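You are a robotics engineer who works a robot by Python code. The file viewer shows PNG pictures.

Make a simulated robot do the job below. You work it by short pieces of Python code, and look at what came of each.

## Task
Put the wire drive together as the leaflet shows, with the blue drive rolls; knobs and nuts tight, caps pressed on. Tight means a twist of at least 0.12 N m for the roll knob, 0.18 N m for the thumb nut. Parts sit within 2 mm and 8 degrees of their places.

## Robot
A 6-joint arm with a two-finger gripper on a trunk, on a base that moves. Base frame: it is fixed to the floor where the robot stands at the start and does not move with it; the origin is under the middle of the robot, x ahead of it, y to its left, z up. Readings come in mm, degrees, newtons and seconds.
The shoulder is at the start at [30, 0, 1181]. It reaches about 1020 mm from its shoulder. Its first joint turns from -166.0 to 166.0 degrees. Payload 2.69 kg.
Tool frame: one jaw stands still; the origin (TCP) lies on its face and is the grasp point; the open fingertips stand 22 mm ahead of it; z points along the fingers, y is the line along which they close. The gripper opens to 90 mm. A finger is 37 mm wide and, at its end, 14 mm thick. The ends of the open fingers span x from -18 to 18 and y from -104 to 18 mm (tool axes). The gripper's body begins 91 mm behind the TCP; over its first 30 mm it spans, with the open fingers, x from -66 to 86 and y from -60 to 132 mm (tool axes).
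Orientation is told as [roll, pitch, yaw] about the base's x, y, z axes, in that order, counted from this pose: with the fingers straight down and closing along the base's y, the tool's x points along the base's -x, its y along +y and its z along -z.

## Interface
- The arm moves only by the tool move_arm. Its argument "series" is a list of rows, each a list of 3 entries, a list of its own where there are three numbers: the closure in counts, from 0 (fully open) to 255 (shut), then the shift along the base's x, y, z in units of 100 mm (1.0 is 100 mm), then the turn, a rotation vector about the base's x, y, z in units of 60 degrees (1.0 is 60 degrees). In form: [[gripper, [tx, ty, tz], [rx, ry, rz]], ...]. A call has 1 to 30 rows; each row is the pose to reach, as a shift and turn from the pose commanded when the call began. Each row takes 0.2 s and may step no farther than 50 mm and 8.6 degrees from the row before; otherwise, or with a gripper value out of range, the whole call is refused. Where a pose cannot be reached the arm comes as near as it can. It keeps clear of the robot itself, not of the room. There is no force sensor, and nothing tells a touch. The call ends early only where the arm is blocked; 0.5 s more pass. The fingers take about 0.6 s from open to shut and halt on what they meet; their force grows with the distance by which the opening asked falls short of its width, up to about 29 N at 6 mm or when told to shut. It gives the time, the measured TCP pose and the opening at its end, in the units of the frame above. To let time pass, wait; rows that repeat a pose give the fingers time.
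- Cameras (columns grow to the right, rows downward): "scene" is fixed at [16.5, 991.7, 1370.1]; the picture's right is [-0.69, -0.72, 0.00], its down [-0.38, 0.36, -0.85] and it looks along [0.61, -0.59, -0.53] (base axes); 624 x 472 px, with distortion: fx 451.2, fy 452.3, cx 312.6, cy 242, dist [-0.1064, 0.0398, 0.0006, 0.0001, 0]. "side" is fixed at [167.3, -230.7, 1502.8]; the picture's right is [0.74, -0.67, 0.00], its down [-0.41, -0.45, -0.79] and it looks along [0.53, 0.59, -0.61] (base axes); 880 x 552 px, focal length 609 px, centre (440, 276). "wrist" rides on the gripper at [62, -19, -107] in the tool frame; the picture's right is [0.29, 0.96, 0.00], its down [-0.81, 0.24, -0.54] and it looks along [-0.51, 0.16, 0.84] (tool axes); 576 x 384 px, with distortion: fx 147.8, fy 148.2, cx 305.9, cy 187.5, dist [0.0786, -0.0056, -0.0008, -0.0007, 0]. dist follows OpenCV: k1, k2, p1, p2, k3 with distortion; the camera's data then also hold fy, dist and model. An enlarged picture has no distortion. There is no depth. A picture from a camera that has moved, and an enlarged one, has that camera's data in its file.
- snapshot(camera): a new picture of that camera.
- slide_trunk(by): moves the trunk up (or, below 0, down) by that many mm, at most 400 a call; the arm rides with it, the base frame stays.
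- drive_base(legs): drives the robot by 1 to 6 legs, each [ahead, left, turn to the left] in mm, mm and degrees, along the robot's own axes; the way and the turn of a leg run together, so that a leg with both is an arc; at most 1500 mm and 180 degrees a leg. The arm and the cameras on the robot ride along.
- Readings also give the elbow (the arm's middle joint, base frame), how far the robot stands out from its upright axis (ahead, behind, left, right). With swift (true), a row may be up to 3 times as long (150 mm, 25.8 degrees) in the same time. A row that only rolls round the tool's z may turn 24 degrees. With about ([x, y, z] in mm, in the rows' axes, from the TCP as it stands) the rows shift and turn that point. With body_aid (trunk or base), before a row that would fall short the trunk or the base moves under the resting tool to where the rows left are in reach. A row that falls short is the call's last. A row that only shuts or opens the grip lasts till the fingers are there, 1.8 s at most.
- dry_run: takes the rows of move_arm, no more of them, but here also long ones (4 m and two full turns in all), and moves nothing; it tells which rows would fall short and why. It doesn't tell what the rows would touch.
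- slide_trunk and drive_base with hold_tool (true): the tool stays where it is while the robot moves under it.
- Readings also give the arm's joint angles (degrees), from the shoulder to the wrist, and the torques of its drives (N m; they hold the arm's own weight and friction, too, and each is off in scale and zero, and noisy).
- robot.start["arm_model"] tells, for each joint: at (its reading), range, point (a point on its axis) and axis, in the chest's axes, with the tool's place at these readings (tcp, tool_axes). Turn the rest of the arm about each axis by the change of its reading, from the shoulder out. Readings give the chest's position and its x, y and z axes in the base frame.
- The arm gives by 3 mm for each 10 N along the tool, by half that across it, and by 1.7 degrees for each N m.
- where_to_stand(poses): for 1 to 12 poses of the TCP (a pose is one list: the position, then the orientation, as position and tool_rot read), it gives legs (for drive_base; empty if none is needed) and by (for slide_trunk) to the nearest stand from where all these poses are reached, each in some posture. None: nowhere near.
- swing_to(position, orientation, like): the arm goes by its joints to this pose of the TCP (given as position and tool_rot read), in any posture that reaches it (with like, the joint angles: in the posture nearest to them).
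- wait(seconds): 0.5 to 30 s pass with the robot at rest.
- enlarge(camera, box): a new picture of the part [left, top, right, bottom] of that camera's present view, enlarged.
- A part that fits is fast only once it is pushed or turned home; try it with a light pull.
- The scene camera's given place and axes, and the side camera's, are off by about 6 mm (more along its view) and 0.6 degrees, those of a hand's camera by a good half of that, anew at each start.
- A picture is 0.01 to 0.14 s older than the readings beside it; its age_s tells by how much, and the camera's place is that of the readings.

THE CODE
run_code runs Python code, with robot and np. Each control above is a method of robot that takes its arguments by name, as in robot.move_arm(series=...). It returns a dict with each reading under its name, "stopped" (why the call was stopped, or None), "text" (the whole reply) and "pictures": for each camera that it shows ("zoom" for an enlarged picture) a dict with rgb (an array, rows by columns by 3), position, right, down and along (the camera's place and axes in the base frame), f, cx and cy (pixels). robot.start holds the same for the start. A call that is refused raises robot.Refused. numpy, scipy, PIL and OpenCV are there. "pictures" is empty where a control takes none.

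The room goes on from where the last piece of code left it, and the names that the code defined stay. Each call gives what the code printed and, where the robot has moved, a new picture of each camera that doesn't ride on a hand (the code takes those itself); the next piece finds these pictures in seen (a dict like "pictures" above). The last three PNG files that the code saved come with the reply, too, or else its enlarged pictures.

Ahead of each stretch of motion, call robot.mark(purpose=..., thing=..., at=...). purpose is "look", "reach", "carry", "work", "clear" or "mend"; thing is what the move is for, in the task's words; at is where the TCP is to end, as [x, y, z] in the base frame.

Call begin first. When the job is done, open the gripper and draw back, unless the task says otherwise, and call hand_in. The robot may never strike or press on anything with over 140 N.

Request:
begin()

```text
The code runs in /workdir/runs/start0.
time_s: 0.0
position: [338.6, 240.5, 1196.2]
tool_rot: [-0.2, 0.1, 0.1]
width: 90.1
joint angles: [-38.1, 0.7, 0.0, 119.1, 0.0, 60.2, 38.2]
joint torques: [-0.29, -12.25, 0.08, -10.69, 0.08, -0.07, -0.01]
elbow: [61.9, 26.5, 1587.8]
trunk travel left (down, up): [-250.0, 290.0]
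robot x, y, heading: [-0.9, -1.9, -0.1]
stands out: [416.0, 270.0, 384.0, 270.0]
chest position: [1.1, -0.3, 1180.2]
chest axes: [[1.0, 0.0, -0.0015], [0.0, 1.0, -0.0009], [0.0015, 0.0009, 1.0]]
at 0 s; pictures: scene, side
```

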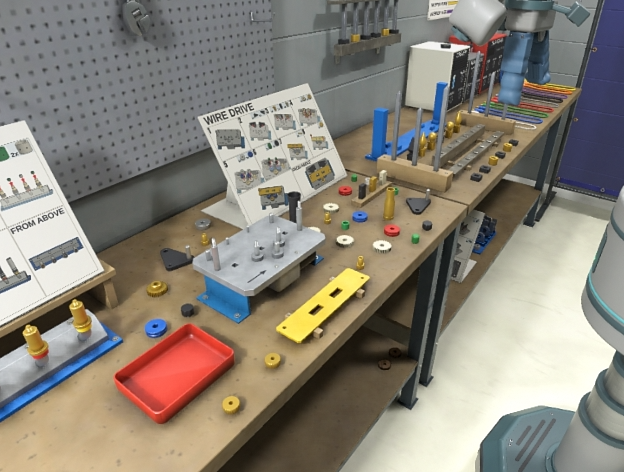

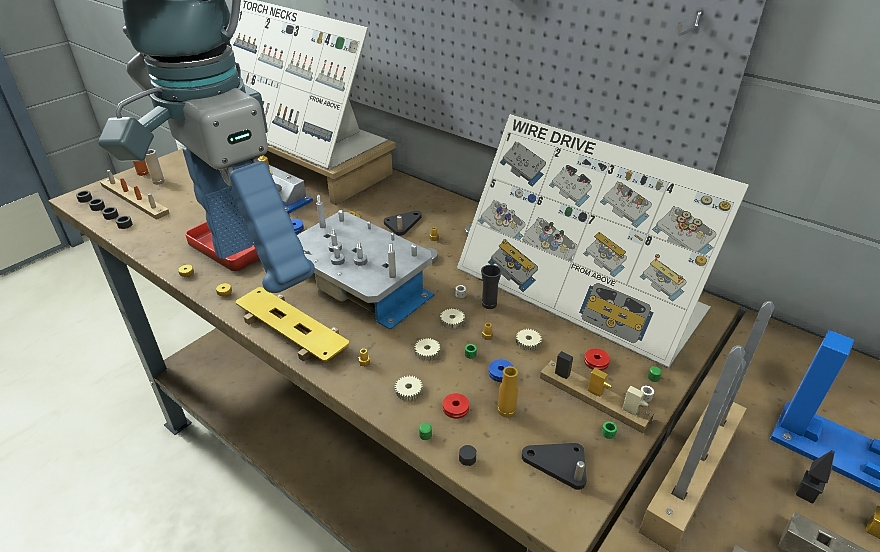

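```python
print(robot.start.keys())
print(robot.start["arm_model"])
for k,v in robot.start['pictures'].items():
    print(k,{a:b for a,b in v.items() if a!='rgb'})
r=robot.enlarge(camera='side',box=[450,105,760,370])
print(r['text'])
r=robot.enlarge(camera='scene',box=[190,75,355,230])
```

```text
dict_keys(['stopped', 'text', 'time_s', 'position', 'tool_rot', 'width', 'joint angles', 'joint torques', 'elbow', 'trunk travel left (down, up)', 'robot x, y, heading', 'stands out', 'chest position', 'chest axes', 'pictures', 'arm_model'])
{'at': [-38.14, 0.65, 0.0, 119.13, -0.03, 60.19, 38.16], 'range': [[-164.0, 164.0], [-84.0, 118.0], [0.0, 0.0], [2.0, 147.0], [-164.0, 164.0], [-115.0, 115.0], [-172.0, 172.0]], 'point': [[28.5, -0.9, -172.4], [28.2, -1.0, 0.7], [29.1, -0.3, 122.4], [62.3, 25.9, 405.9], [159.6, 102.3, 380.9], [333.5, 238.8, 254.9], [333.7, 238.9, 184.9]], 'axis': [[0.0015, 0.0009, -1.0], [-0.6176, 0.7865, -0.0003], [0.0, 0.0, 0.0], [-0.6176, 0.7865, -0.0003], [0.6833, 0.5365, -0.4952], [-0.6178, 0.7863, -0.0007], [0.0021, 0.0008, -1.0]], 'slides': [False, False, False, False, False, False, False], 'tcp': [334.0, 239.0, 16.9], 'tool_axes': [[-1.0, 0.0, -0.0021], [0.0, 1.0, 0.0008], [0.0021, 0.0008, -1.0]]}
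scene {'position': array([  16.5,  991.7, 1370.1]), 'right': array([-0.6923, -0.7216,  0.    ]), 'down': array([-0.3793,  0.3639, -0.8507]), 'along': array([ 0.6139, -0.589 , -0.5256]), 'f': 451.2, 'cx': 312.6, 'cy': 242.0, 'fy': 452.3, 'dist': array([-1.064e-01,  3.980e-02,  6.000e-04,  1.000e-04,  0.000e+00]), 'model': 'radial', 'age_s': 0.111}
wrist {'position': array([ 276.8,  223.1, 1302.6]), 'right': array([-2.885e-01,  9.575e-01, -8.000e-04]), 'down': array([0.8085, 0.2441, 0.5356]), 'along': array([ 0.513 ,  0.1538, -0.8445]), 'f': 147.8, 'cx': 305.9, 'cy': 187.5, 'fy': 148.2, 'dist': array([ 0.0786, -0.0056, -0.0008, -0.0007,  0.    ]), 'model': 'radial', 'age_s': 0.045}
side {'position': array([ 167.3, -230.7, 1502.8]), 'right': array([ 0.7406, -0.6719,  0.    ]), 'down': array([-0.4088, -0.4506, -0.7937]), 'along': array([ 0.5333,  0.5878, -0.6084]), 'f': 608.7, 'cx': 440.0, 'cy': 276.0, 'age_s': 0.097}
2.08 times; it has an f, cx and cy of its own
at 0 s; pictures: 002_zoom.png, 003_zoom.png
```

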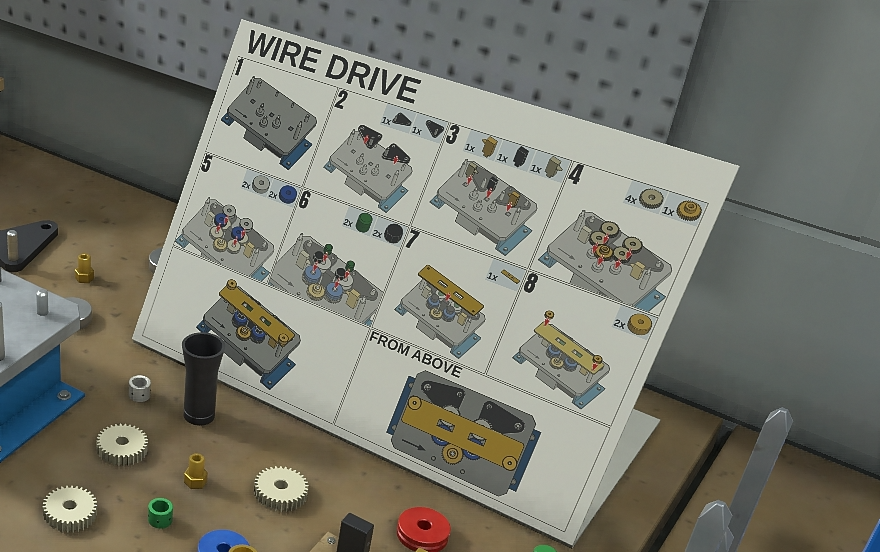

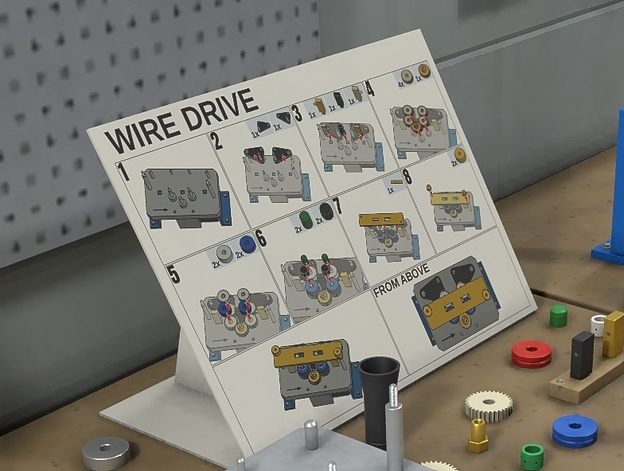

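```python
from PIL import Image
import cv2
def save(a,name): Image.fromarray(a).save(name)
def zoom(cam,box,name=None):
    r=robot.enlarge(camera=cam,box=list(box))
    p=r['pictures']['zoom']
    if name: save(p['rgb'],name)
    return p
zoom('side',[492,125,612,210],'a.png')
zoom('side',[585,145,735,260],'b.png')
zoom('side',[470,185,605,275],'c.png')
```

```text
at 0 s; pictures: a.png, b.png, c.png
```

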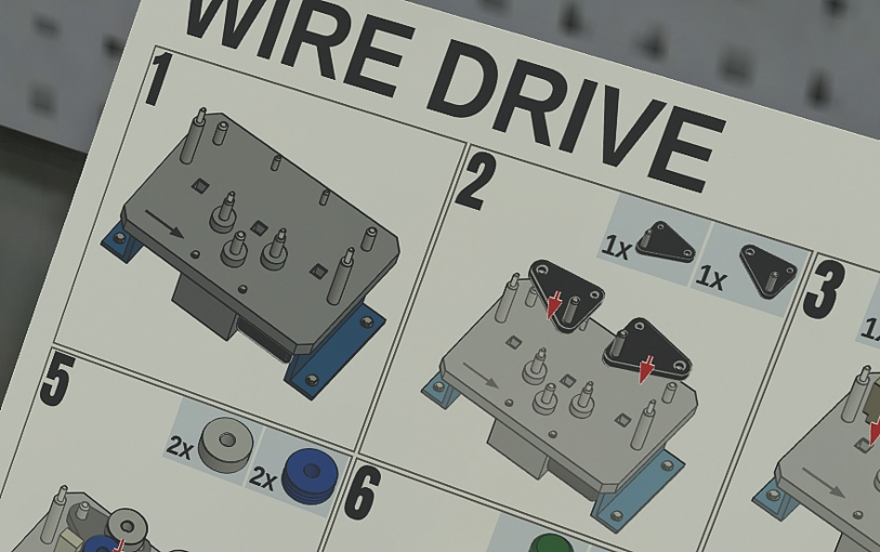

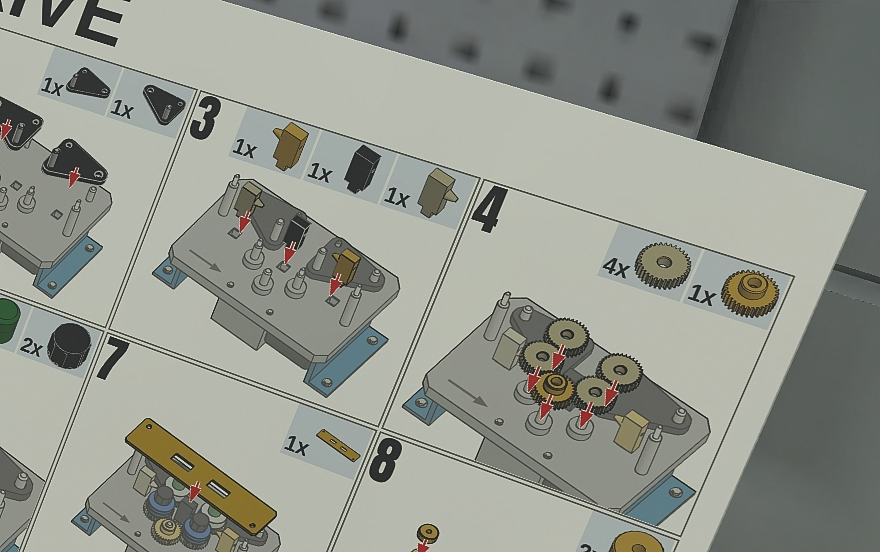

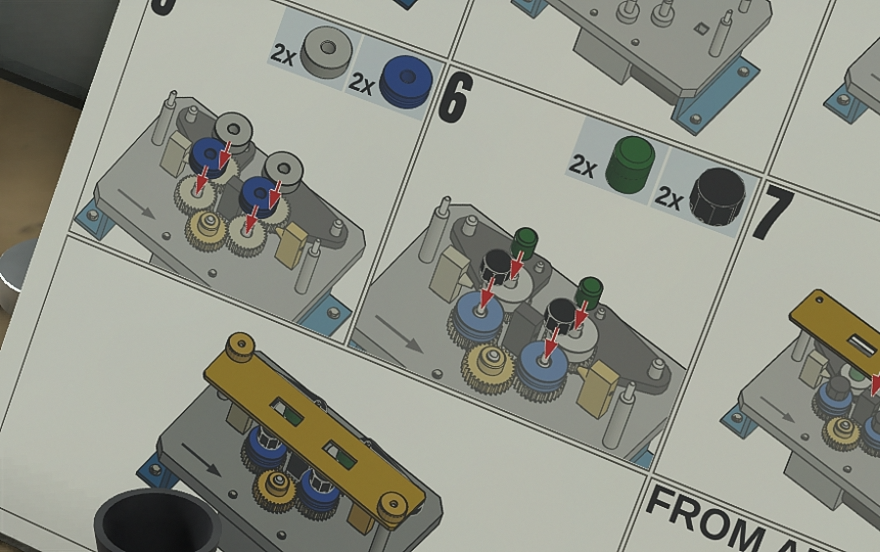

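```python
zoom('side',[570,210,725,315],'a.png')
zoom('side',[565,272,665,350],'b.png')
zoom('side',[595,160,685,230],'c.png')
```

```text
at 0 s; pictures: a.png, b.png, c.png
```

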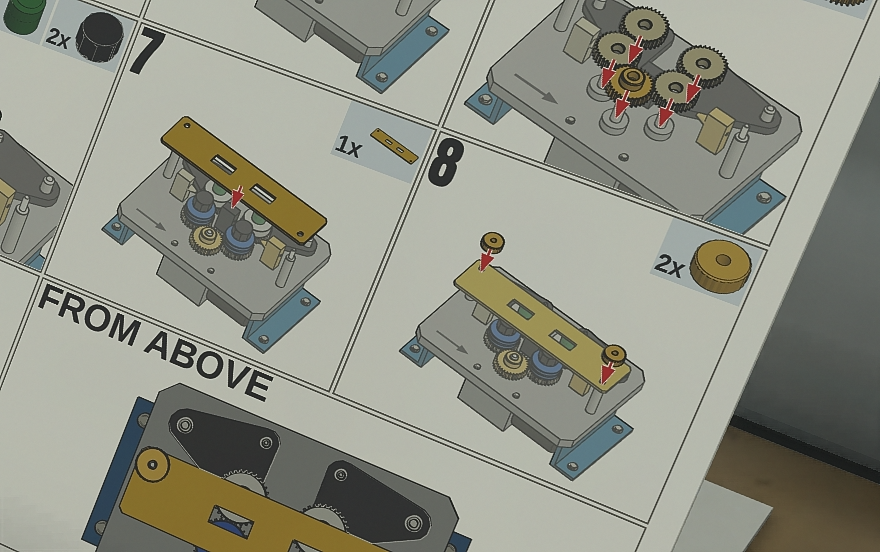

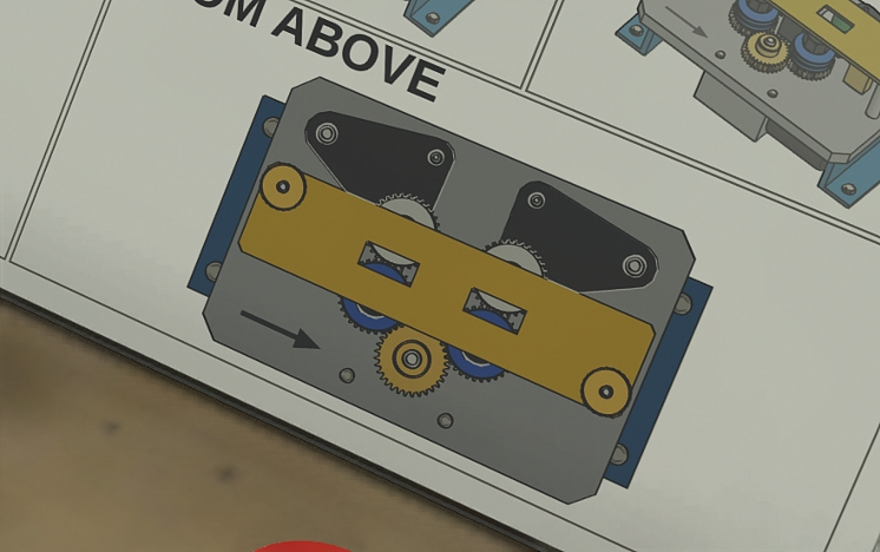

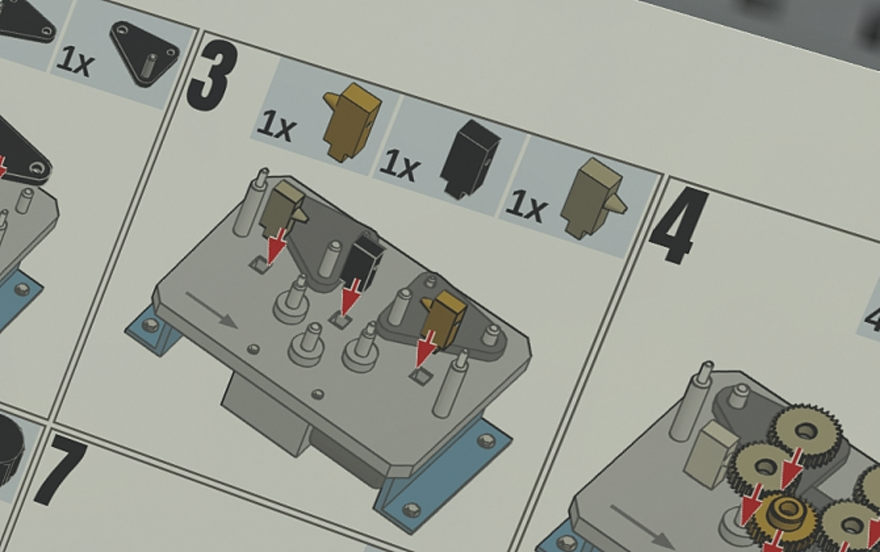

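```python
zoom('side',[280,180,480,340],'a.png')
zoom('side',[380,270,680,500],'b.png')
zoom('scene',[130,190,360,380],'c.png')
```

```text
at 0 s; pictures: a.png, b.png, c.png
```

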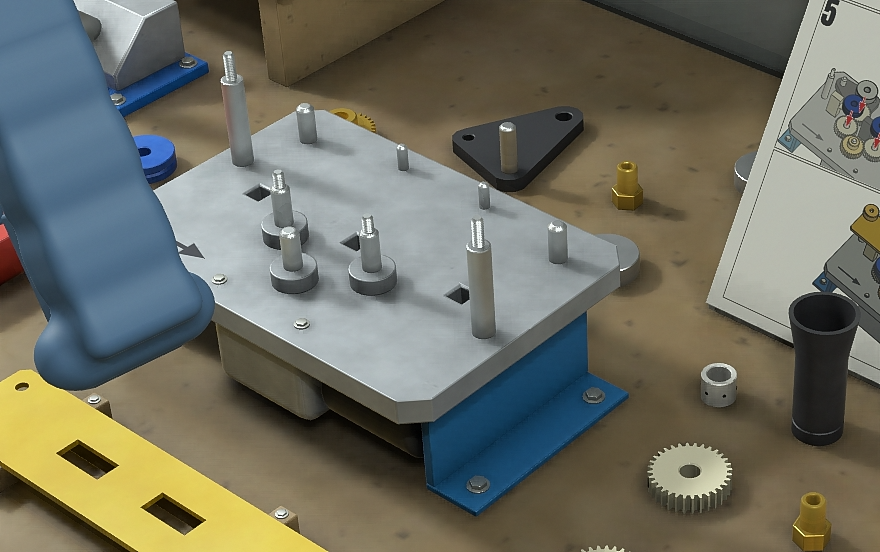

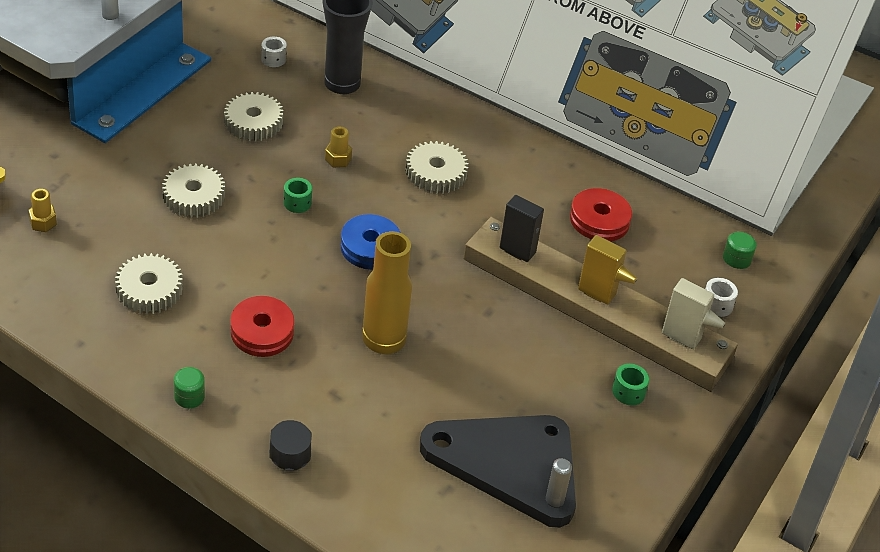

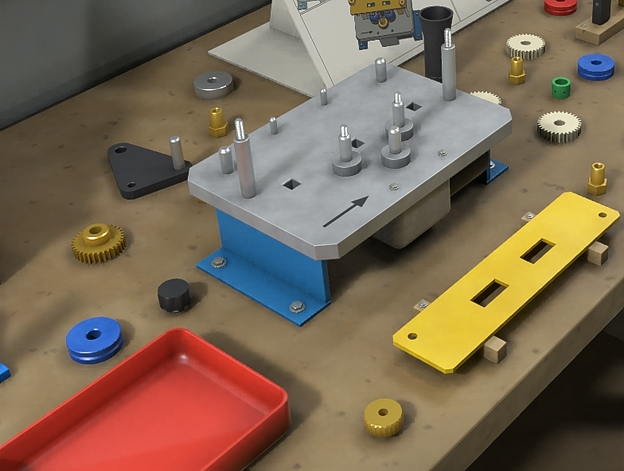

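```python
zoom('scene',[290,160,450,280],'a.png')
zoom('scene',[100,280,320,445],'b.png')
r=robot.snapshot(camera='wrist'); save(cv2.resize(r['pictures']['wrist']['rgb'],None,fx=2,fy=2,interpolation=cv2.INTER_CUBIC),'c.png')
```

```text
at 0 s; pictures: a.png, b.png, c.png
```

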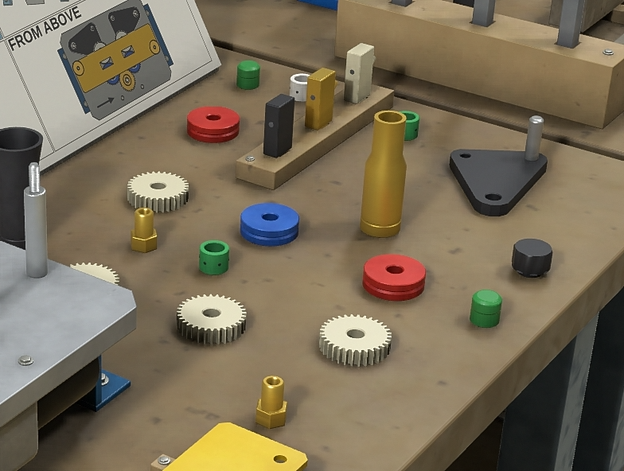

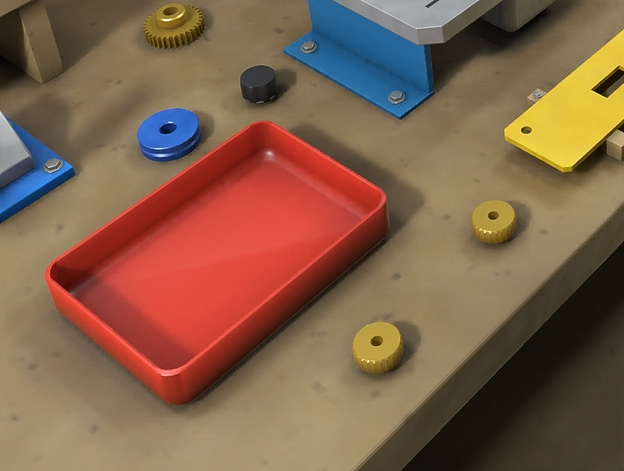

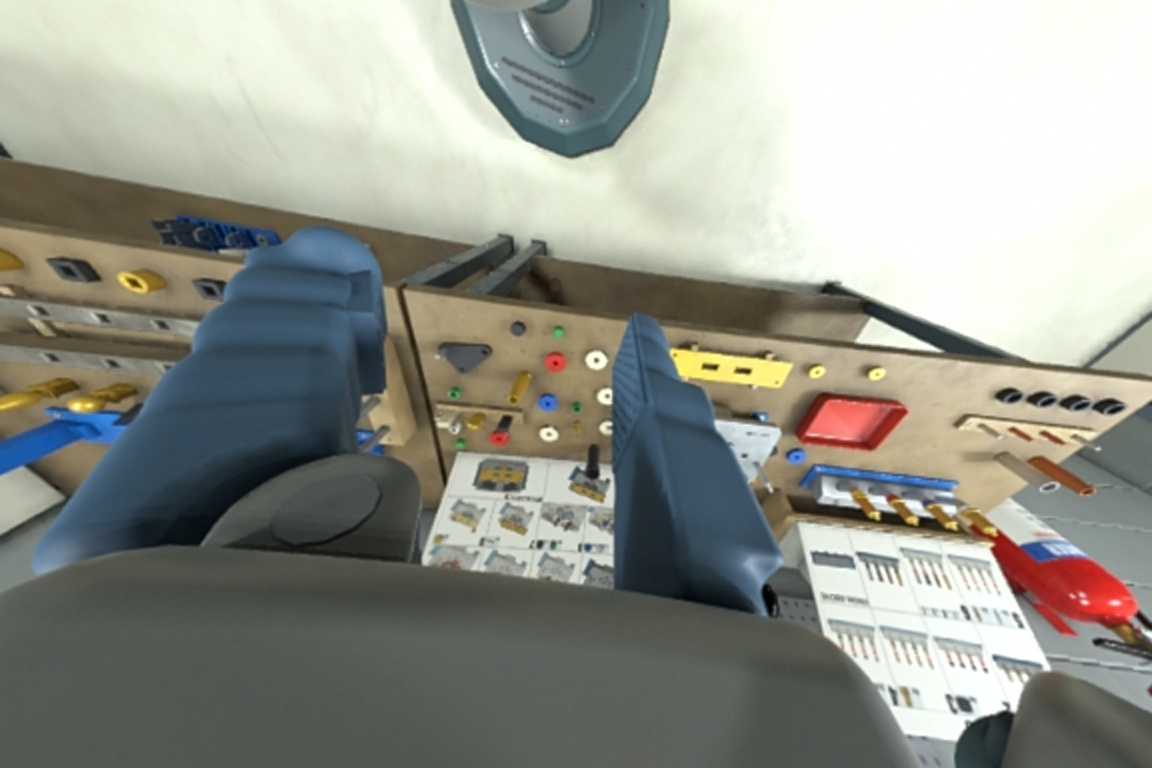

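```python
zoom('side',[80,90,340,310],'a.png')
zoom('scene',[470,0,600,130],'b.png')
p=zoom('wrist',[0,60,420,340],'c.png')
print({a:b for a,b in p.items() if a!='rgb'}, p['rgb'].shape)
```

```text
{'position': array([ 276.8,  223.1, 1302.6]), 'right': array([-2.885e-01,  9.575e-01, -8.000e-04]), 'down': array([0.8085, 0.2441, 0.5356]), 'along': array([ 0.513 ,  0.1538, -0.8445]), 'f': 220.1, 'cx': 397.6, 'cy': 175.7, 'age_s': 0.045} (384, 576, 3)
at 0 s; pictures: a.png, b.png, c.png
```

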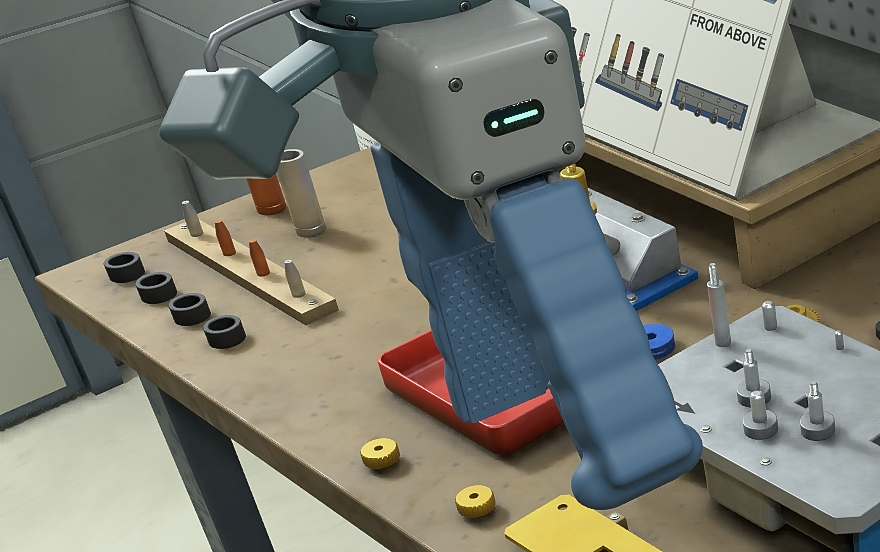

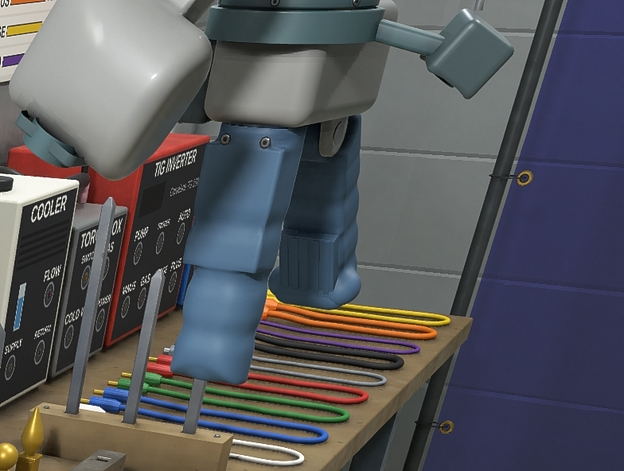

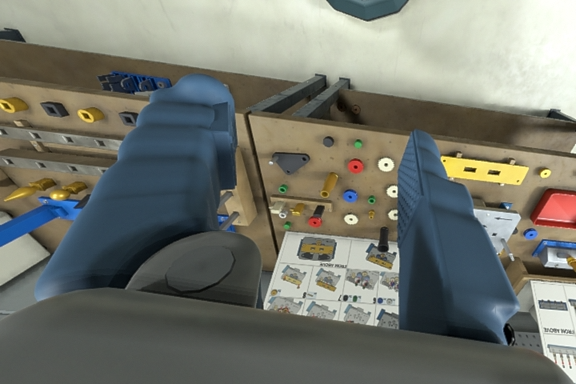

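```python
from scipy.spatial.transform import Rotation as Rot
from scipy.optimize import least_squares
CAM0={k:{a:b for a,b in v.items() if a!='rgb'} for k,v in robot.start['pictures'].items()}
def camR(c):
    R=np.array([c['right'],c['down'],c['along']],float)
    U,S,Vt=np.linalg.svd(R); return U@Vt
def norm(c,uv):
    uv=np.array(uv,float).reshape(-1,2)
    fy=c.get('fy',c['f'])
    K=np.array([[c['f'],0,c['cx']],[0,fy,c['cy']],[0,0,1]])
    if 'dist' in c:
        return cv2.undistortPointsIter(uv.reshape(-1,1,2),K,np.array(c['dist']),None,None,(3,100,1e-9)).reshape(-1,2)
    return (uv-[c['cx'],c['cy']])/[c['f'],fy]
def ray(c,uv):
    n=norm(c,uv)[0]; d=camR(c).T@np.array([n[0],n[1],1]); return np.array(c['position'],float),d/np.linalg.norm(d)
def tri(rays):
    A=np.zeros((3,3));b=np.zeros(3)
    for o,d in rays:
        M=np.eye(3)-np.outer(d,d);A+=M;b+=M@o
    p=np.linalg.solve(A,b)
    return p,[np.linalg.norm(np.cross(p-o,d)) for o,d in rays]
def onz(c,uv,z):
    o,d=ray(c,uv); return o+d*(z-o[2])/d[2]
def proj(c,P):
    P=np.array(P,float).reshape(-1,3); q=(P-c['position'])@camR(c).T
    x=q[:,0]/q[:,2];y=q[:,1]/q[:,2]
    if 'dist' in c:
        k1,k2,p1,p2,k3=c['dist'];r2=x*x+y*y;s=1+k1*r2+k2*r2**2+k3*r2**3
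        x,y=x*s+2*p1*x*y+p2*(r2+2*x*x),y*s+p1*(r2+2*y*y)+2*p2*x*y
    return np.stack([x*c['f']+c['cx'],y*c.get('fy',c['f'])+c['cy']],1)
pts={'postR':((391,246),(298,202)),'postL':((320,197),(213,238)),'gear1':((408,385),(382,244)),'gear2':((428,346),(345,239)),'gear4':((529,336),(330,206)),
'blueR':((501,367),(360,214)),'redA':((456,403),(392,229)),'capA':((425,427),(415,236)),'knobA':((467,451),(427,223)),'capB':((655,370),(354,175)),
'armRpin':((580,463),(428,190)),'armLpin':((400,216),(188,246)),'nut1':((224,287),(272,358)),'nut2':((186,268),(231,402)),'gblack':((564,355),(362,185)),'gbrass':((599,372),(373,179)),'gbeige':((635,390),(383,172))}
for k,(a,b) in pts.items():
    p,e=tri([ray(CAM0['side'],a),ray(CAM0['scene'],b)]); print(k,p.round(1),np.round(e,1))
```

```text
postR [653.5 423.3 942.1] [0.1 0.1]
postL [655.7 633.7 941.3] [0.6 0.6]
gear1 [547.5 261.9 818.6] [3.3 3.3]
gear2 [624.9 305.1 817. ] [3.9 3.9]
gear4 [763.9 211.7 818.4] [2.1 2.1]
blueR [675.6 192.1 821.7] [2.9 2.9]
redA [575.9 188.2 818.3] [4.2 4.2]
capA [511.8 182.9 823.5] [4. 4.]
knobA [525.  113.7 826.8] [4.3 4.3]
capB [841.1  28.  828.5] [0.9 0.9]
armRpin [605.2  -6.4 850.6] [3.8 3.8]
armLpin [817.7 609.2 841.8] [3. 3.]
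nut1 [453.7 670.5 813.9] [4.4 4.4]
nut2 [427.4 773.3 813. ] [4.6 4.6]
gblack [732.4 121.4 862.2] [2.5 2.5]
gbrass [741.   65.7 861.5] [4. 4.]
gbeige [748.5  11.1 863.9] [3.3 3.3]
at 0 s; pictures: none, as the robot has not moved
```

```python
def meta(p): return {a:b for a,b in p.items() if a!='rgb'}
def zat(cam,P,mag=6,name=None,c=None):
    c=c or CAM0[cam]
    uv=proj(c,P)[0]
    W,H={'side':(880,552),'scene':(624,472),'wrist':(576,384)}[cam]
    w,h=W/mag,H/mag
    l=min(max(uv[0]-w/2,0),W-w);t=min(max(uv[1]-h/2,0),H-h)
    return zoom(cam,[round(l),round(t),round(l+w),round(t+h)],name)
Z={}
Z['s1']=zat('side',[665,530,905],6,'a.png')
Z['c1']=zat('scene',[660,600,910],6,'b.png')
Z['c2']=zat('scene',[660,470,910],6,'c.png')
for k in Z: print(k,meta(Z[k]),Z[k]['rgb'].shape)
```

```text
s1 {'position': array([ 167.3, -230.7, 1502.8]), 'right': array([ 0.7406, -0.6719,  0.    ]), 'down': array([-0.4088, -0.4506, -0.7937]), 'along': array([ 0.5333,  0.5878, -0.6084]), 'f': 3643.6, 'cx': 921.9, 'cy': 521.4, 'age_s': 0.097} (552, 880, 3)
c1 {'position': array([  16.5,  991.7, 1370.1]), 'right': array([-0.6923, -0.7216,  0.    ]), 'down': array([-0.3793,  0.3639, -0.8507]), 'along': array([ 0.6139, -0.589 , -0.5256]), 'f': 2670.9, 'cx': 816.9, 'cy': 220.8, 'age_s': 0.111} (471, 624, 3)
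c2 {'position': array([  16.5,  991.7, 1370.1]), 'right': array([-0.6923, -0.7216,  0.    ]), 'down': array([-0.3793,  0.3639, -0.8507]), 'along': array([ 0.6139, -0.589 , -0.5256]), 'f': 2682.7, 'cx': 507.1, 'cy': 358.1, 'age_s': 0.111} (471, 624, 3)
at 0 s; pictures: a.png, b.png, c.png
```

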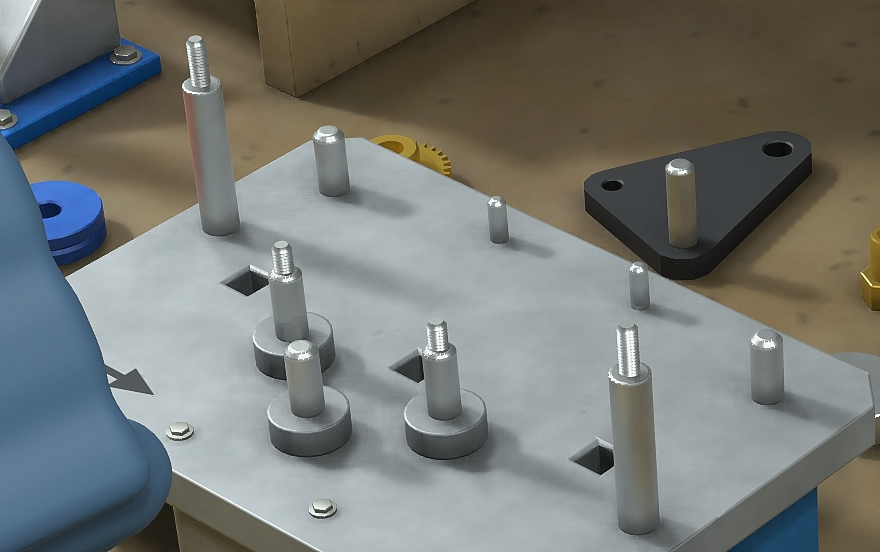

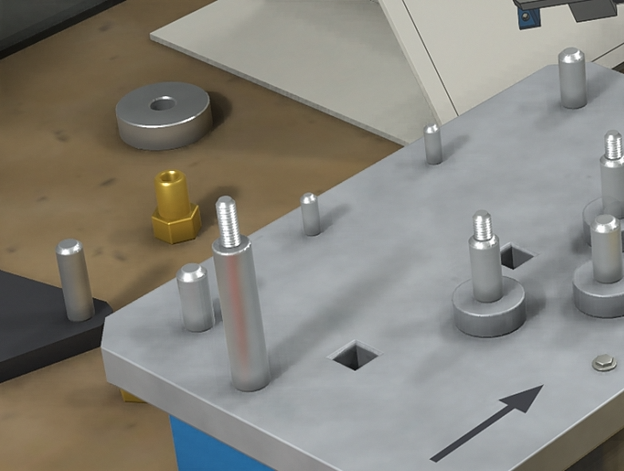

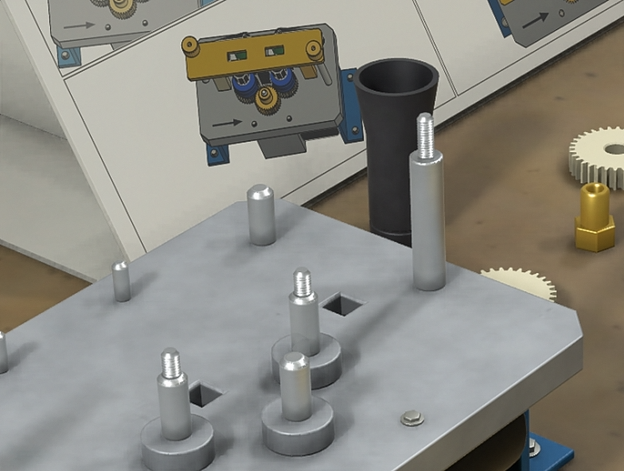

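```python
Z['s2']=zat('side',[735,60,830],6,'a.png')
Z['s3']=zat('side',[680,260,815],6,'b.png')
Z['s4']=zat('side',[560,90,815],5,'c.png')
```

```text
at 0 s; pictures: a.png, b.png, c.png
```

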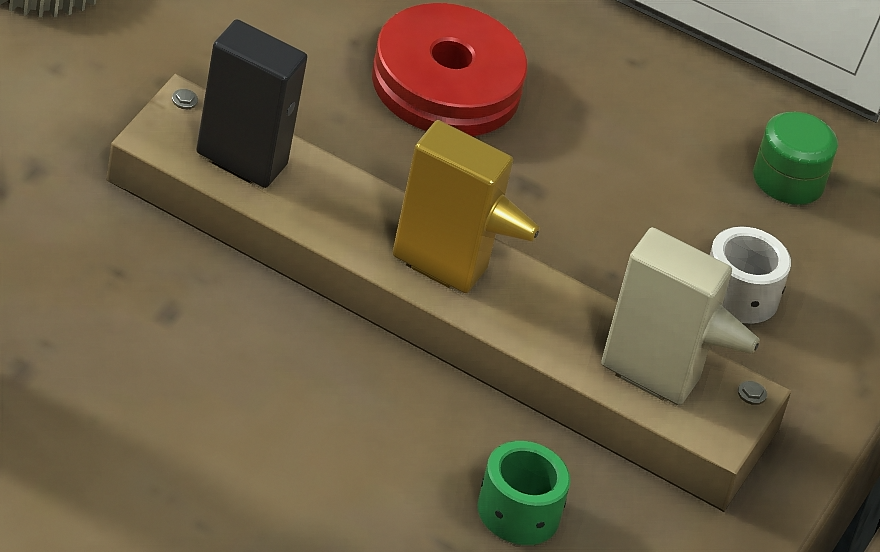

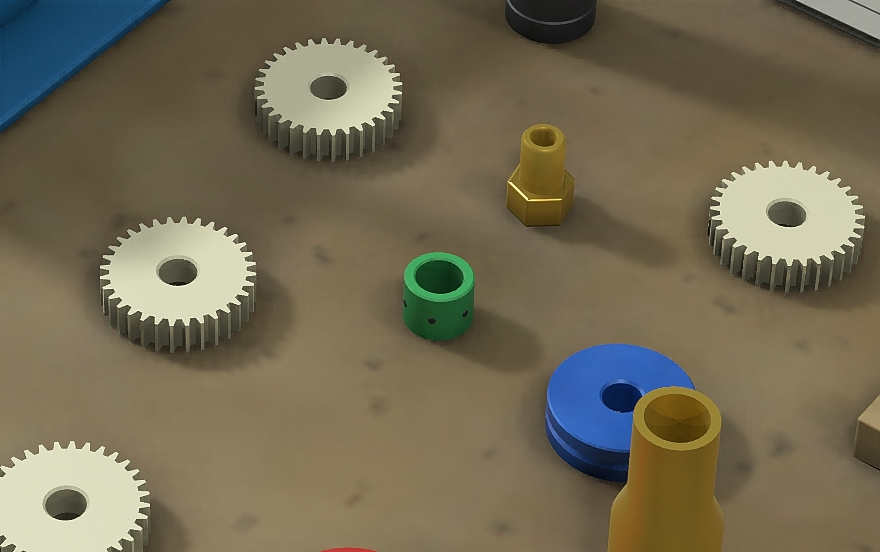

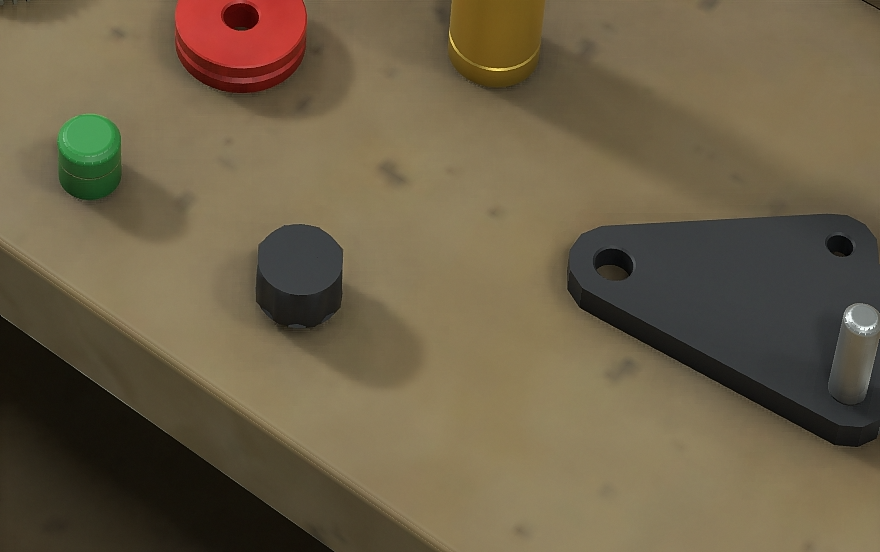

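```python
Z['c3']=zat('scene',[720,90,830],6,'a.png')
Z['c4']=zat('scene',[580,220,815],6,'b.png')
Z['c5']=zat('scene',[770,690,815],5.5,'c.png')
```

```text
at 0 s; pictures: a.png, b.png, c.png
```

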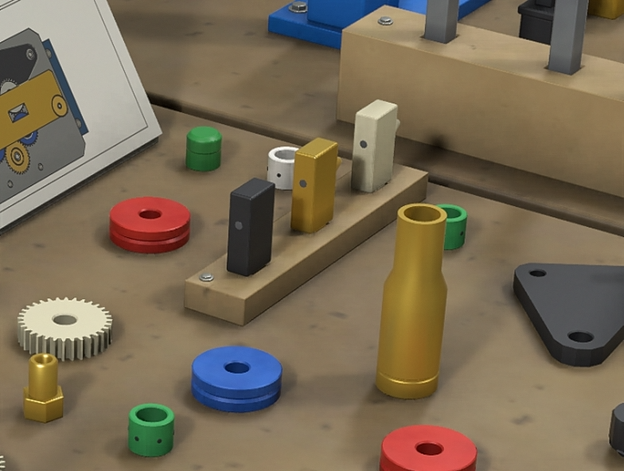

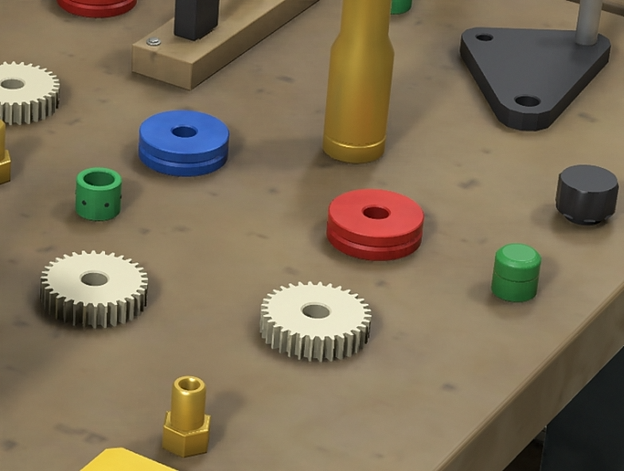

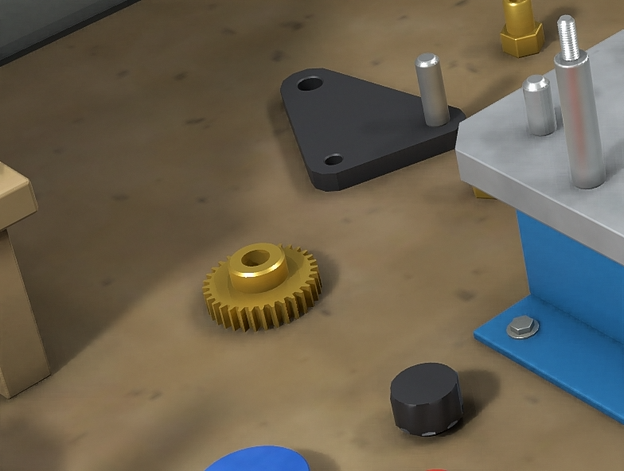

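```python
Z['s5']=zat('side',[480,470,815],6,'a.png')
Z['c6']=zat('scene',[480,500,815],4.4,'b.png')
Z['c7']=zat('scene',[440,720,815],6,'c.png')
```

```text
at 0 s; pictures: a.png, b.png, c.png
```

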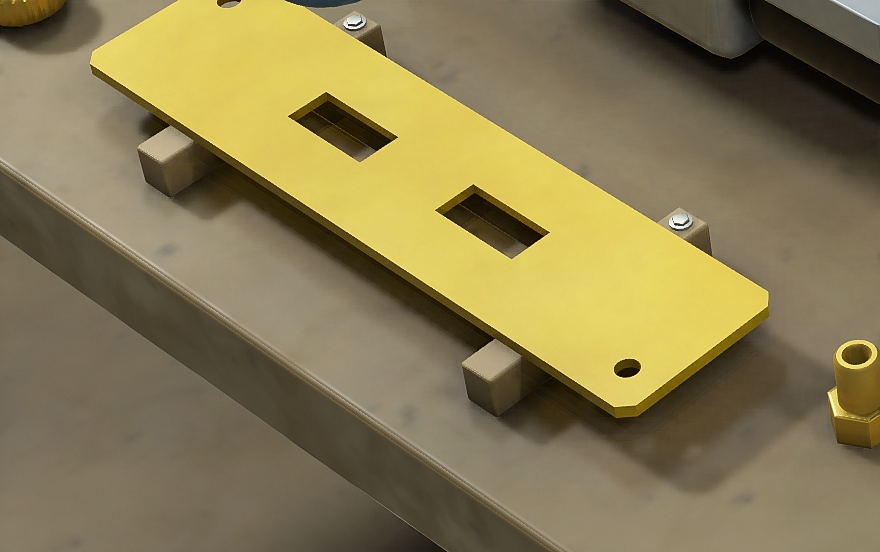

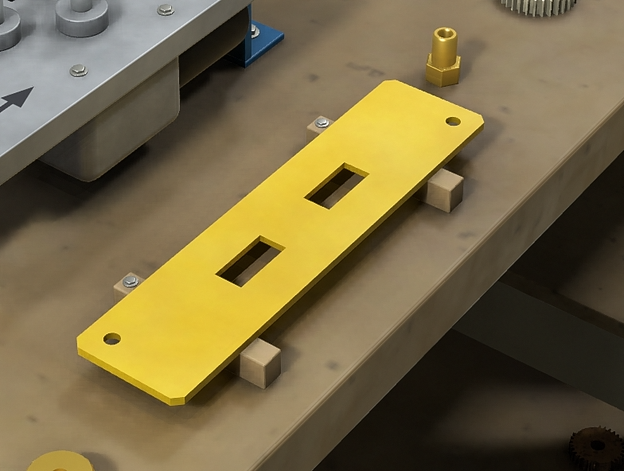

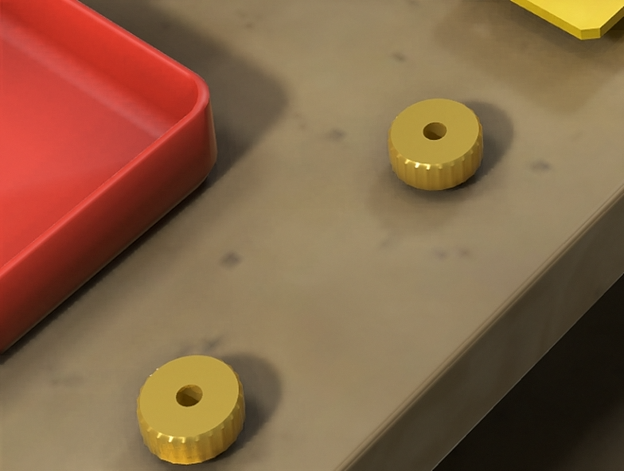

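```python
Z['w1']=zat('wrist',[640,220,815],6,'a.png')
Z['w2']=zat('wrist',[500,600,815],6,'b.png')
Z['w3']=zat('wrist',[690,700,850],6,'c.png')
for k in ['w1','w2','w3']: print(meta(Z[k]))
```

```text
{'position': array([ 276.8,  223.1, 1302.6]), 'right': array([-2.885e-01,  9.575e-01, -8.000e-04]), 'down': array([0.8085, 0.2441, 0.5356]), 'along': array([ 0.513 ,  0.1538, -0.8445]), 'f': 893.7, 'cx': 446.2, 'cy': 147.2, 'age_s': 0.045}
{'position': array([ 276.8,  223.1, 1302.6]), 'right': array([-2.885e-01,  9.575e-01, -8.000e-04]), 'down': array([0.8085, 0.2441, 0.5356]), 'along': array([ 0.513 ,  0.1538, -0.8445]), 'f': 894.7, 'cx': -155.5, 'cy': 176.8, 'age_s': 0.045}
{'position': array([ 276.8,  223.1, 1302.6]), 'right': array([-2.885e-01,  9.575e-01, -8.000e-04]), 'down': array([0.8085, 0.2441, 0.5356]), 'along': array([ 0.513 ,  0.1538, -0.8445]), 'f': 904.3, 'cx': -164.4, 'cy': -90.6, 'age_s': 0.045}
at 0 s; pictures: a.png, b.png, c.png
```

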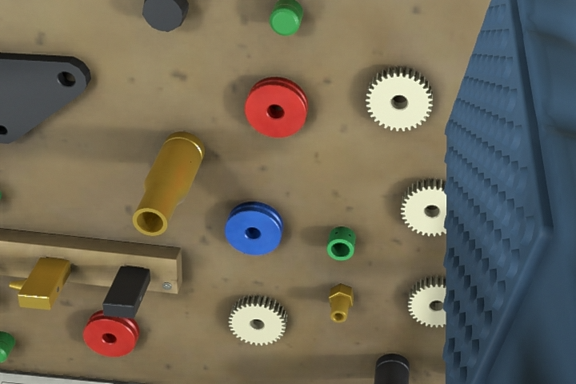

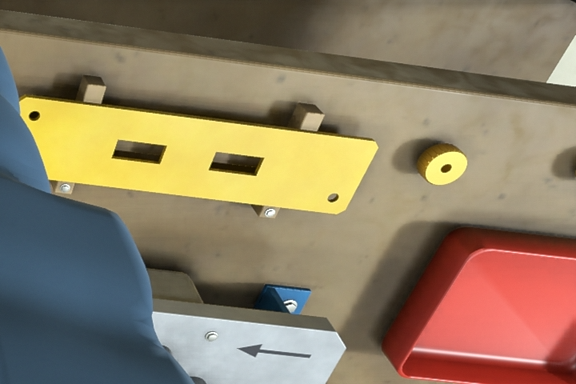

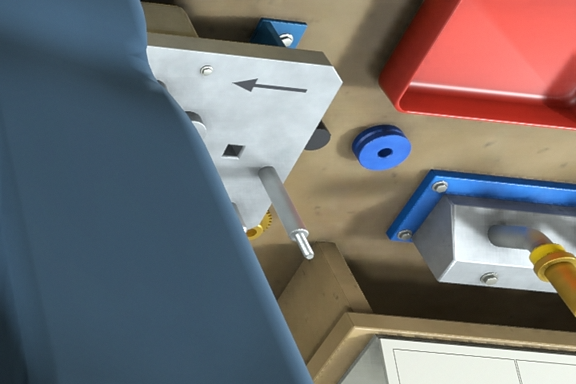

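```python
ZC={k:{'s':'side','c':'scene','w':'wrist'}[k[0]] for k in Z}
OBS={
'postL':dict(s1=(195,39),c1=(225.5,200),w3=(309,255)),
'postR':dict(s1=(627,326),c2=(425,117)),
'bigL':dict(s1=(328,131),c1=(191,268),c5=(535,79)),
'bigR':dict(s1=(767,335),c2=(260,189),c1=(571,52)),
'smL':dict(s1=(497,199),c1=(309,196)),
'smR':dict(s1=(638,265),c1=(432,127),c2=(120,264)),
'shL':dict(s1=(281,245),c1=(481,214),c2=(170,351)),
'shR':dict(s1=(436,324),c2=(302,271),c1=(613,134)),
'shM':dict(s1=(302,346),c2=(295,357),c1=(606,220)),
'aFpin':dict(s1=(680,165),c1=(68,244),c5=(428,58)),
'aFbig':dict(s1=(777,149),c5=(310,83)),
'aFsm':dict(s1=(612,185.5),c5=(333,160)),
'scr1':dict(s1=(179,429),c1=(604,360),w2=(211,336.5),w3=(207,70.5)),
'scr2':dict(s1=(322,506),c2=(412,416)),
'arrow':dict(s1=(154,395),c1=(543,385),w2=(237,349),w3=(232,82.5)),
'g1':dict(s3=(66,502),c4=(315,311),w1=(399,102)),
'g2':dict(s3=(177,270),c4=(95,279),w1=(431,211)),
'g3':dict(s3=(328,86.5),w1=(437,306)),
'g4':dict(s3=(786,212),c3=(64,319.5),w1=(257,324)),
'blueR':dict(s3=(622,396),c3=(237,367),c4=(184,131.5),w1=(253,233)),
'redA':dict(s4=(240,16),c4=(376,212),w1=(275,111)),
'redB':dict(s2=(452,53),c3=(149,214),w1=(109,338)),
'hscr':dict(s2=(184,97),c3=(206,276),w1=(166,286)),
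'aNbig':dict(s4=(613,264),c3=(580,337),c4=(527,101),w1=(66,79)),
'aNsm':dict(s4=(840,245),c3=(537,273),c4=(484,37.5)),
'capA':dict(s4=(89,135),c4=(518,253),w1=(285,21)),
'capB':dict(s2=(800,134),c3=(204,133)),
'knobA':dict(s4=(300,259),c4=(587,180)),
'brR':dict(s5=(627,368),c6=(453,121.5),w2=(34.5,116)),
'brL':dict(c6=(112,339),w2=(333,198)),
'bs1':dict(s5=(354,19),c6=(131,280),w2=(270,213)),
'bs2':dict(s5=(680,218),c6=(322,121),w2=(65,188)),
'w1a':dict(s5=(327,92),c6=(215,274),w2=(260,176)),'w1b':dict(s5=(398,138),c6=(261,235),w2=(209,170)),'w1c':dict(s5=(361,162),c6=(286,248),w2=(213,152)),'w1d':dict(s5=(288,116),c6=(241,288),w2=(264,157)),
'w2a':dict(s5=(474,184),c6=(304,197),w2=(162,164)),'w2b':dict(s5=(550,233),c6=(346,162),w2=(112,158)),'w2c':dict(s5=(511,259),c6=(370,174),w2=(117,140)),'w2d':dict(s5=(435,210),c6=(329,209),w2=(166,145)),
'nut1':dict(c7=(434,130.5),w2=(446,168)),
'noz':dict(s3=(677,417),c3=(422,213),w1=(150,221)),
}
DEL={k:np.zeros(6) for k in ['side','scene','wrist']}
def corr(c,cam,d=None):
    d=DEL[cam] if d is None else d
    R=camR(c); R2=Rot.from_rotvec(np.radians(d[3:])).as_matrix()@R
    o=dict((a,b) for a,b in c.items() if a!='rgb'); o['position']=np.array(c['position'])+R.T@d[:3]; o['right'],o['down'],o['along']=R2
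    return o
def C(k): return corr(Z[k],ZC[k])
def T3(obs): return tri([ray(C(k),uv) for k,uv in obs.items()])
PT={}
def bundle(extra=None,verbose=True):
    names=[n for n in OBS if len(OBS[n])>1]; cams=['side','scene','wrist']
    x0=np.concatenate([DEL[c] for c in cams]+[T3(OBS[n])[0] for n in names])
    keys=sorted({k for n in names for k in OBS[n]})
    idx={k:[i for i,n in enumerate(names) if k in OBS[n]] for k in keys}
    uvs={k:np.array([OBS[names[i]][k] for i in idx[k]],float) for k in keys}
    def f(x):
        d={c:x[6*i:6*i+6] for i,c in enumerate(cams)}; P=x[18:].reshape(-1,3); res=[]
        for k in keys: res.append((proj(corr(Z[k],ZC[k],d[ZC[k]]),P[idx[k]])-uvs[k]).ravel()/1.0)
        for c in cams:
            s=[3.5,3.5,6,.35,.35,.35] if c!='wrist' else [2,2,3,.2,.2,.2]
            res.append(d[c]/s)
        if extra: res.append(np.array(extra(dict(zip(names,P)),d)).ravel())
        return np.concatenate(res)
    s=least_squares(f,x0,loss='soft_l1',f_scale=1.5)
    for i,c in enumerate(cams): DEL[c]=s.x[6*i:6*i+6]
    for n,p in zip(names,s.x[18:].reshape(-1,3)):
        PT[n]=p
        if verbose: print(n,p.round(1),[round(float(np.linalg.norm(proj(C(k),p)[0]-uv)),1) for k,uv in OBS[n].items()])
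    print({c:DEL[c].round(2) for c in cams})
    return s
def same(P,ns,s=0.2):
    z=np.array([P[n][2] for n in ns]); return list((z-z.mean())/s)
def ex(P,d):
    return same(P,['g1','g2','g3','g4'])+same(P,['blueR','redA','redB'])+same(P,['aFbig','aFsm','aNbig','aNsm'])+same(P,['capA','capB'],.4)+same(P,['postL','postR'],.4)
s=bundle(ex)
```

```text
postL [654.2 646.6 941.2] [0.5, 0.2, 0.7]
postR [655.5 435.7 940.9] [0.2, 0.2]
bigL [693.8 640.7 895.3] [0.6, 0.4, 0.4]
bigR [723.1 458.5 895. ] [0.7, 0.6, 0.3]
smL [715.5 581.1 888. ] [0.5, 0.5]
smR [724.8 521.9 887.8] [1.1, 0.7, 0.5]
shL [630.  569.8 913.8] [0.0, 0.2, 0.2]
shR [640.1 506.2 913.3] [0.9, 0.6, 0.5]
shM [611.5 533.8 904.2] [0.8, 0.2, 0.6]
aFpin [820.  621.9 838.5] [0.1, 1.0, 1.1]
aFbig [884.2 647.  807.1] [0.3, 0.6]
aFsm [824.6 668.2 807. ] [0.6, 0.4]
scr1 [582.7 560.  875.1] [0.6, 1.0, 0.8, 0.6]
scr2 [592.2 500.8 875.1] [0.3, 0.3]
arrow [587.6 581.4 873.8] [0.5, 0.0, 1.0, 0.2]
g1 [553.2 273.8 808.2] [0.2, 0.4, 0.5]
g2 [629.1 317.9 808.3] [0.7, 0.8, 0.8]
g3 [711.4 346.  808.2] [0.4, 0.8]
g4 [769.1 222.3 808.2] [0.1, 0.1, 0.1]
blueR [682.9 203.4 810.3] [0.2, 0.3, 0.2, 0.5]
redA [581.5 199.4 810.3] [0.3, 0.5, 0.1]
redB [814.6 117.5 810.2] [0.1, 0.1, 0.1]
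hscr [746.  152.9 813.8] [0.2, 0.3, 0.5]
aNbig [598.8  68.9 807.1] [0.4, 0.3, 0.1, 0.6]
aNsm [649.7  31.  807.1] [0.2, 0.2, 0.2]
capA [516.6 192.9 815.9] [0.4, 0.5, 2.0]
capB [851.6  36.8 815.9] [0.3, 0.6]
knobA [531.8 123.2 815.6] [0.1, 0.1]
brR [494.2 410.  816.3] [0.2, 0.0, 0.5]
brL [493.1 621.  816.3] [0.2, 0.3]
bs1 [517.  590.2 814.2] [0.5, 0.5, 0.5]
bs2 [539.2 451.7 814.2] [0.2, 0.1, 0.5]
w1a [493.  563.9 816.3] [0.7, 0.2, 4.2]
w1b [497.7 532.2 816.3] [0.4, 0.2, 1.0]
w1c [484.6 530.  816.1] [0.6, 0.5, 2.4]
w1d [479.2 561.8 816.1] [0.3, 0.2, 0.4]
w2a [503.  500.4 816.5] [0.6, 0.3, 2.4]
w2b [507.8 468.6 816.5] [0.3, 0.5, 1.1]
w2c [494.3 466.8 816.3] [0.4, 0.3, 1.4]
w2d [489.4 498.2 816.4] [0.3, 0.5, 0.8]
nut1 [453.8 681.  812.4] [0.3, 0.8]
noz [634.5 146.1 880.8] [0.2, 0.2, 0.7]
{'side': array([-3.74,  1.64,  0.15, -0.13,  0.11,  0.01]), 'scene': array([-6.05,  0.43,  6.2 ,  0.28,  0.41, -0.22]), 'wrist': array([-1.04, -0.03, -2.61, -0.05, -0.03,  0.28])}
at 0 s; pictures: none, as the robot has not moved
```

```python
def Rtool(rpy): return Rot.from_euler('xyz',rpy,degrees=True).as_matrix()@np.diag([-1,1,-1.])
def zz(key,cam,P,mag=6,name=None,c=None):
    Z[key]=zat(cam,P,mag,name,c); ZC[key]=cam; return Z[key]
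zz('gs1','side',[338,190,1215],3.6,'a.png')
zz('gc1','scene',[338,200,1220],5,'b.png')
Z['gw1']=zoom('wrist',[80,100,240,300],'c.png'); ZC['gw1']='wrist'
```

```text
at 0 s; pictures: a.png, b.png, c.png
```

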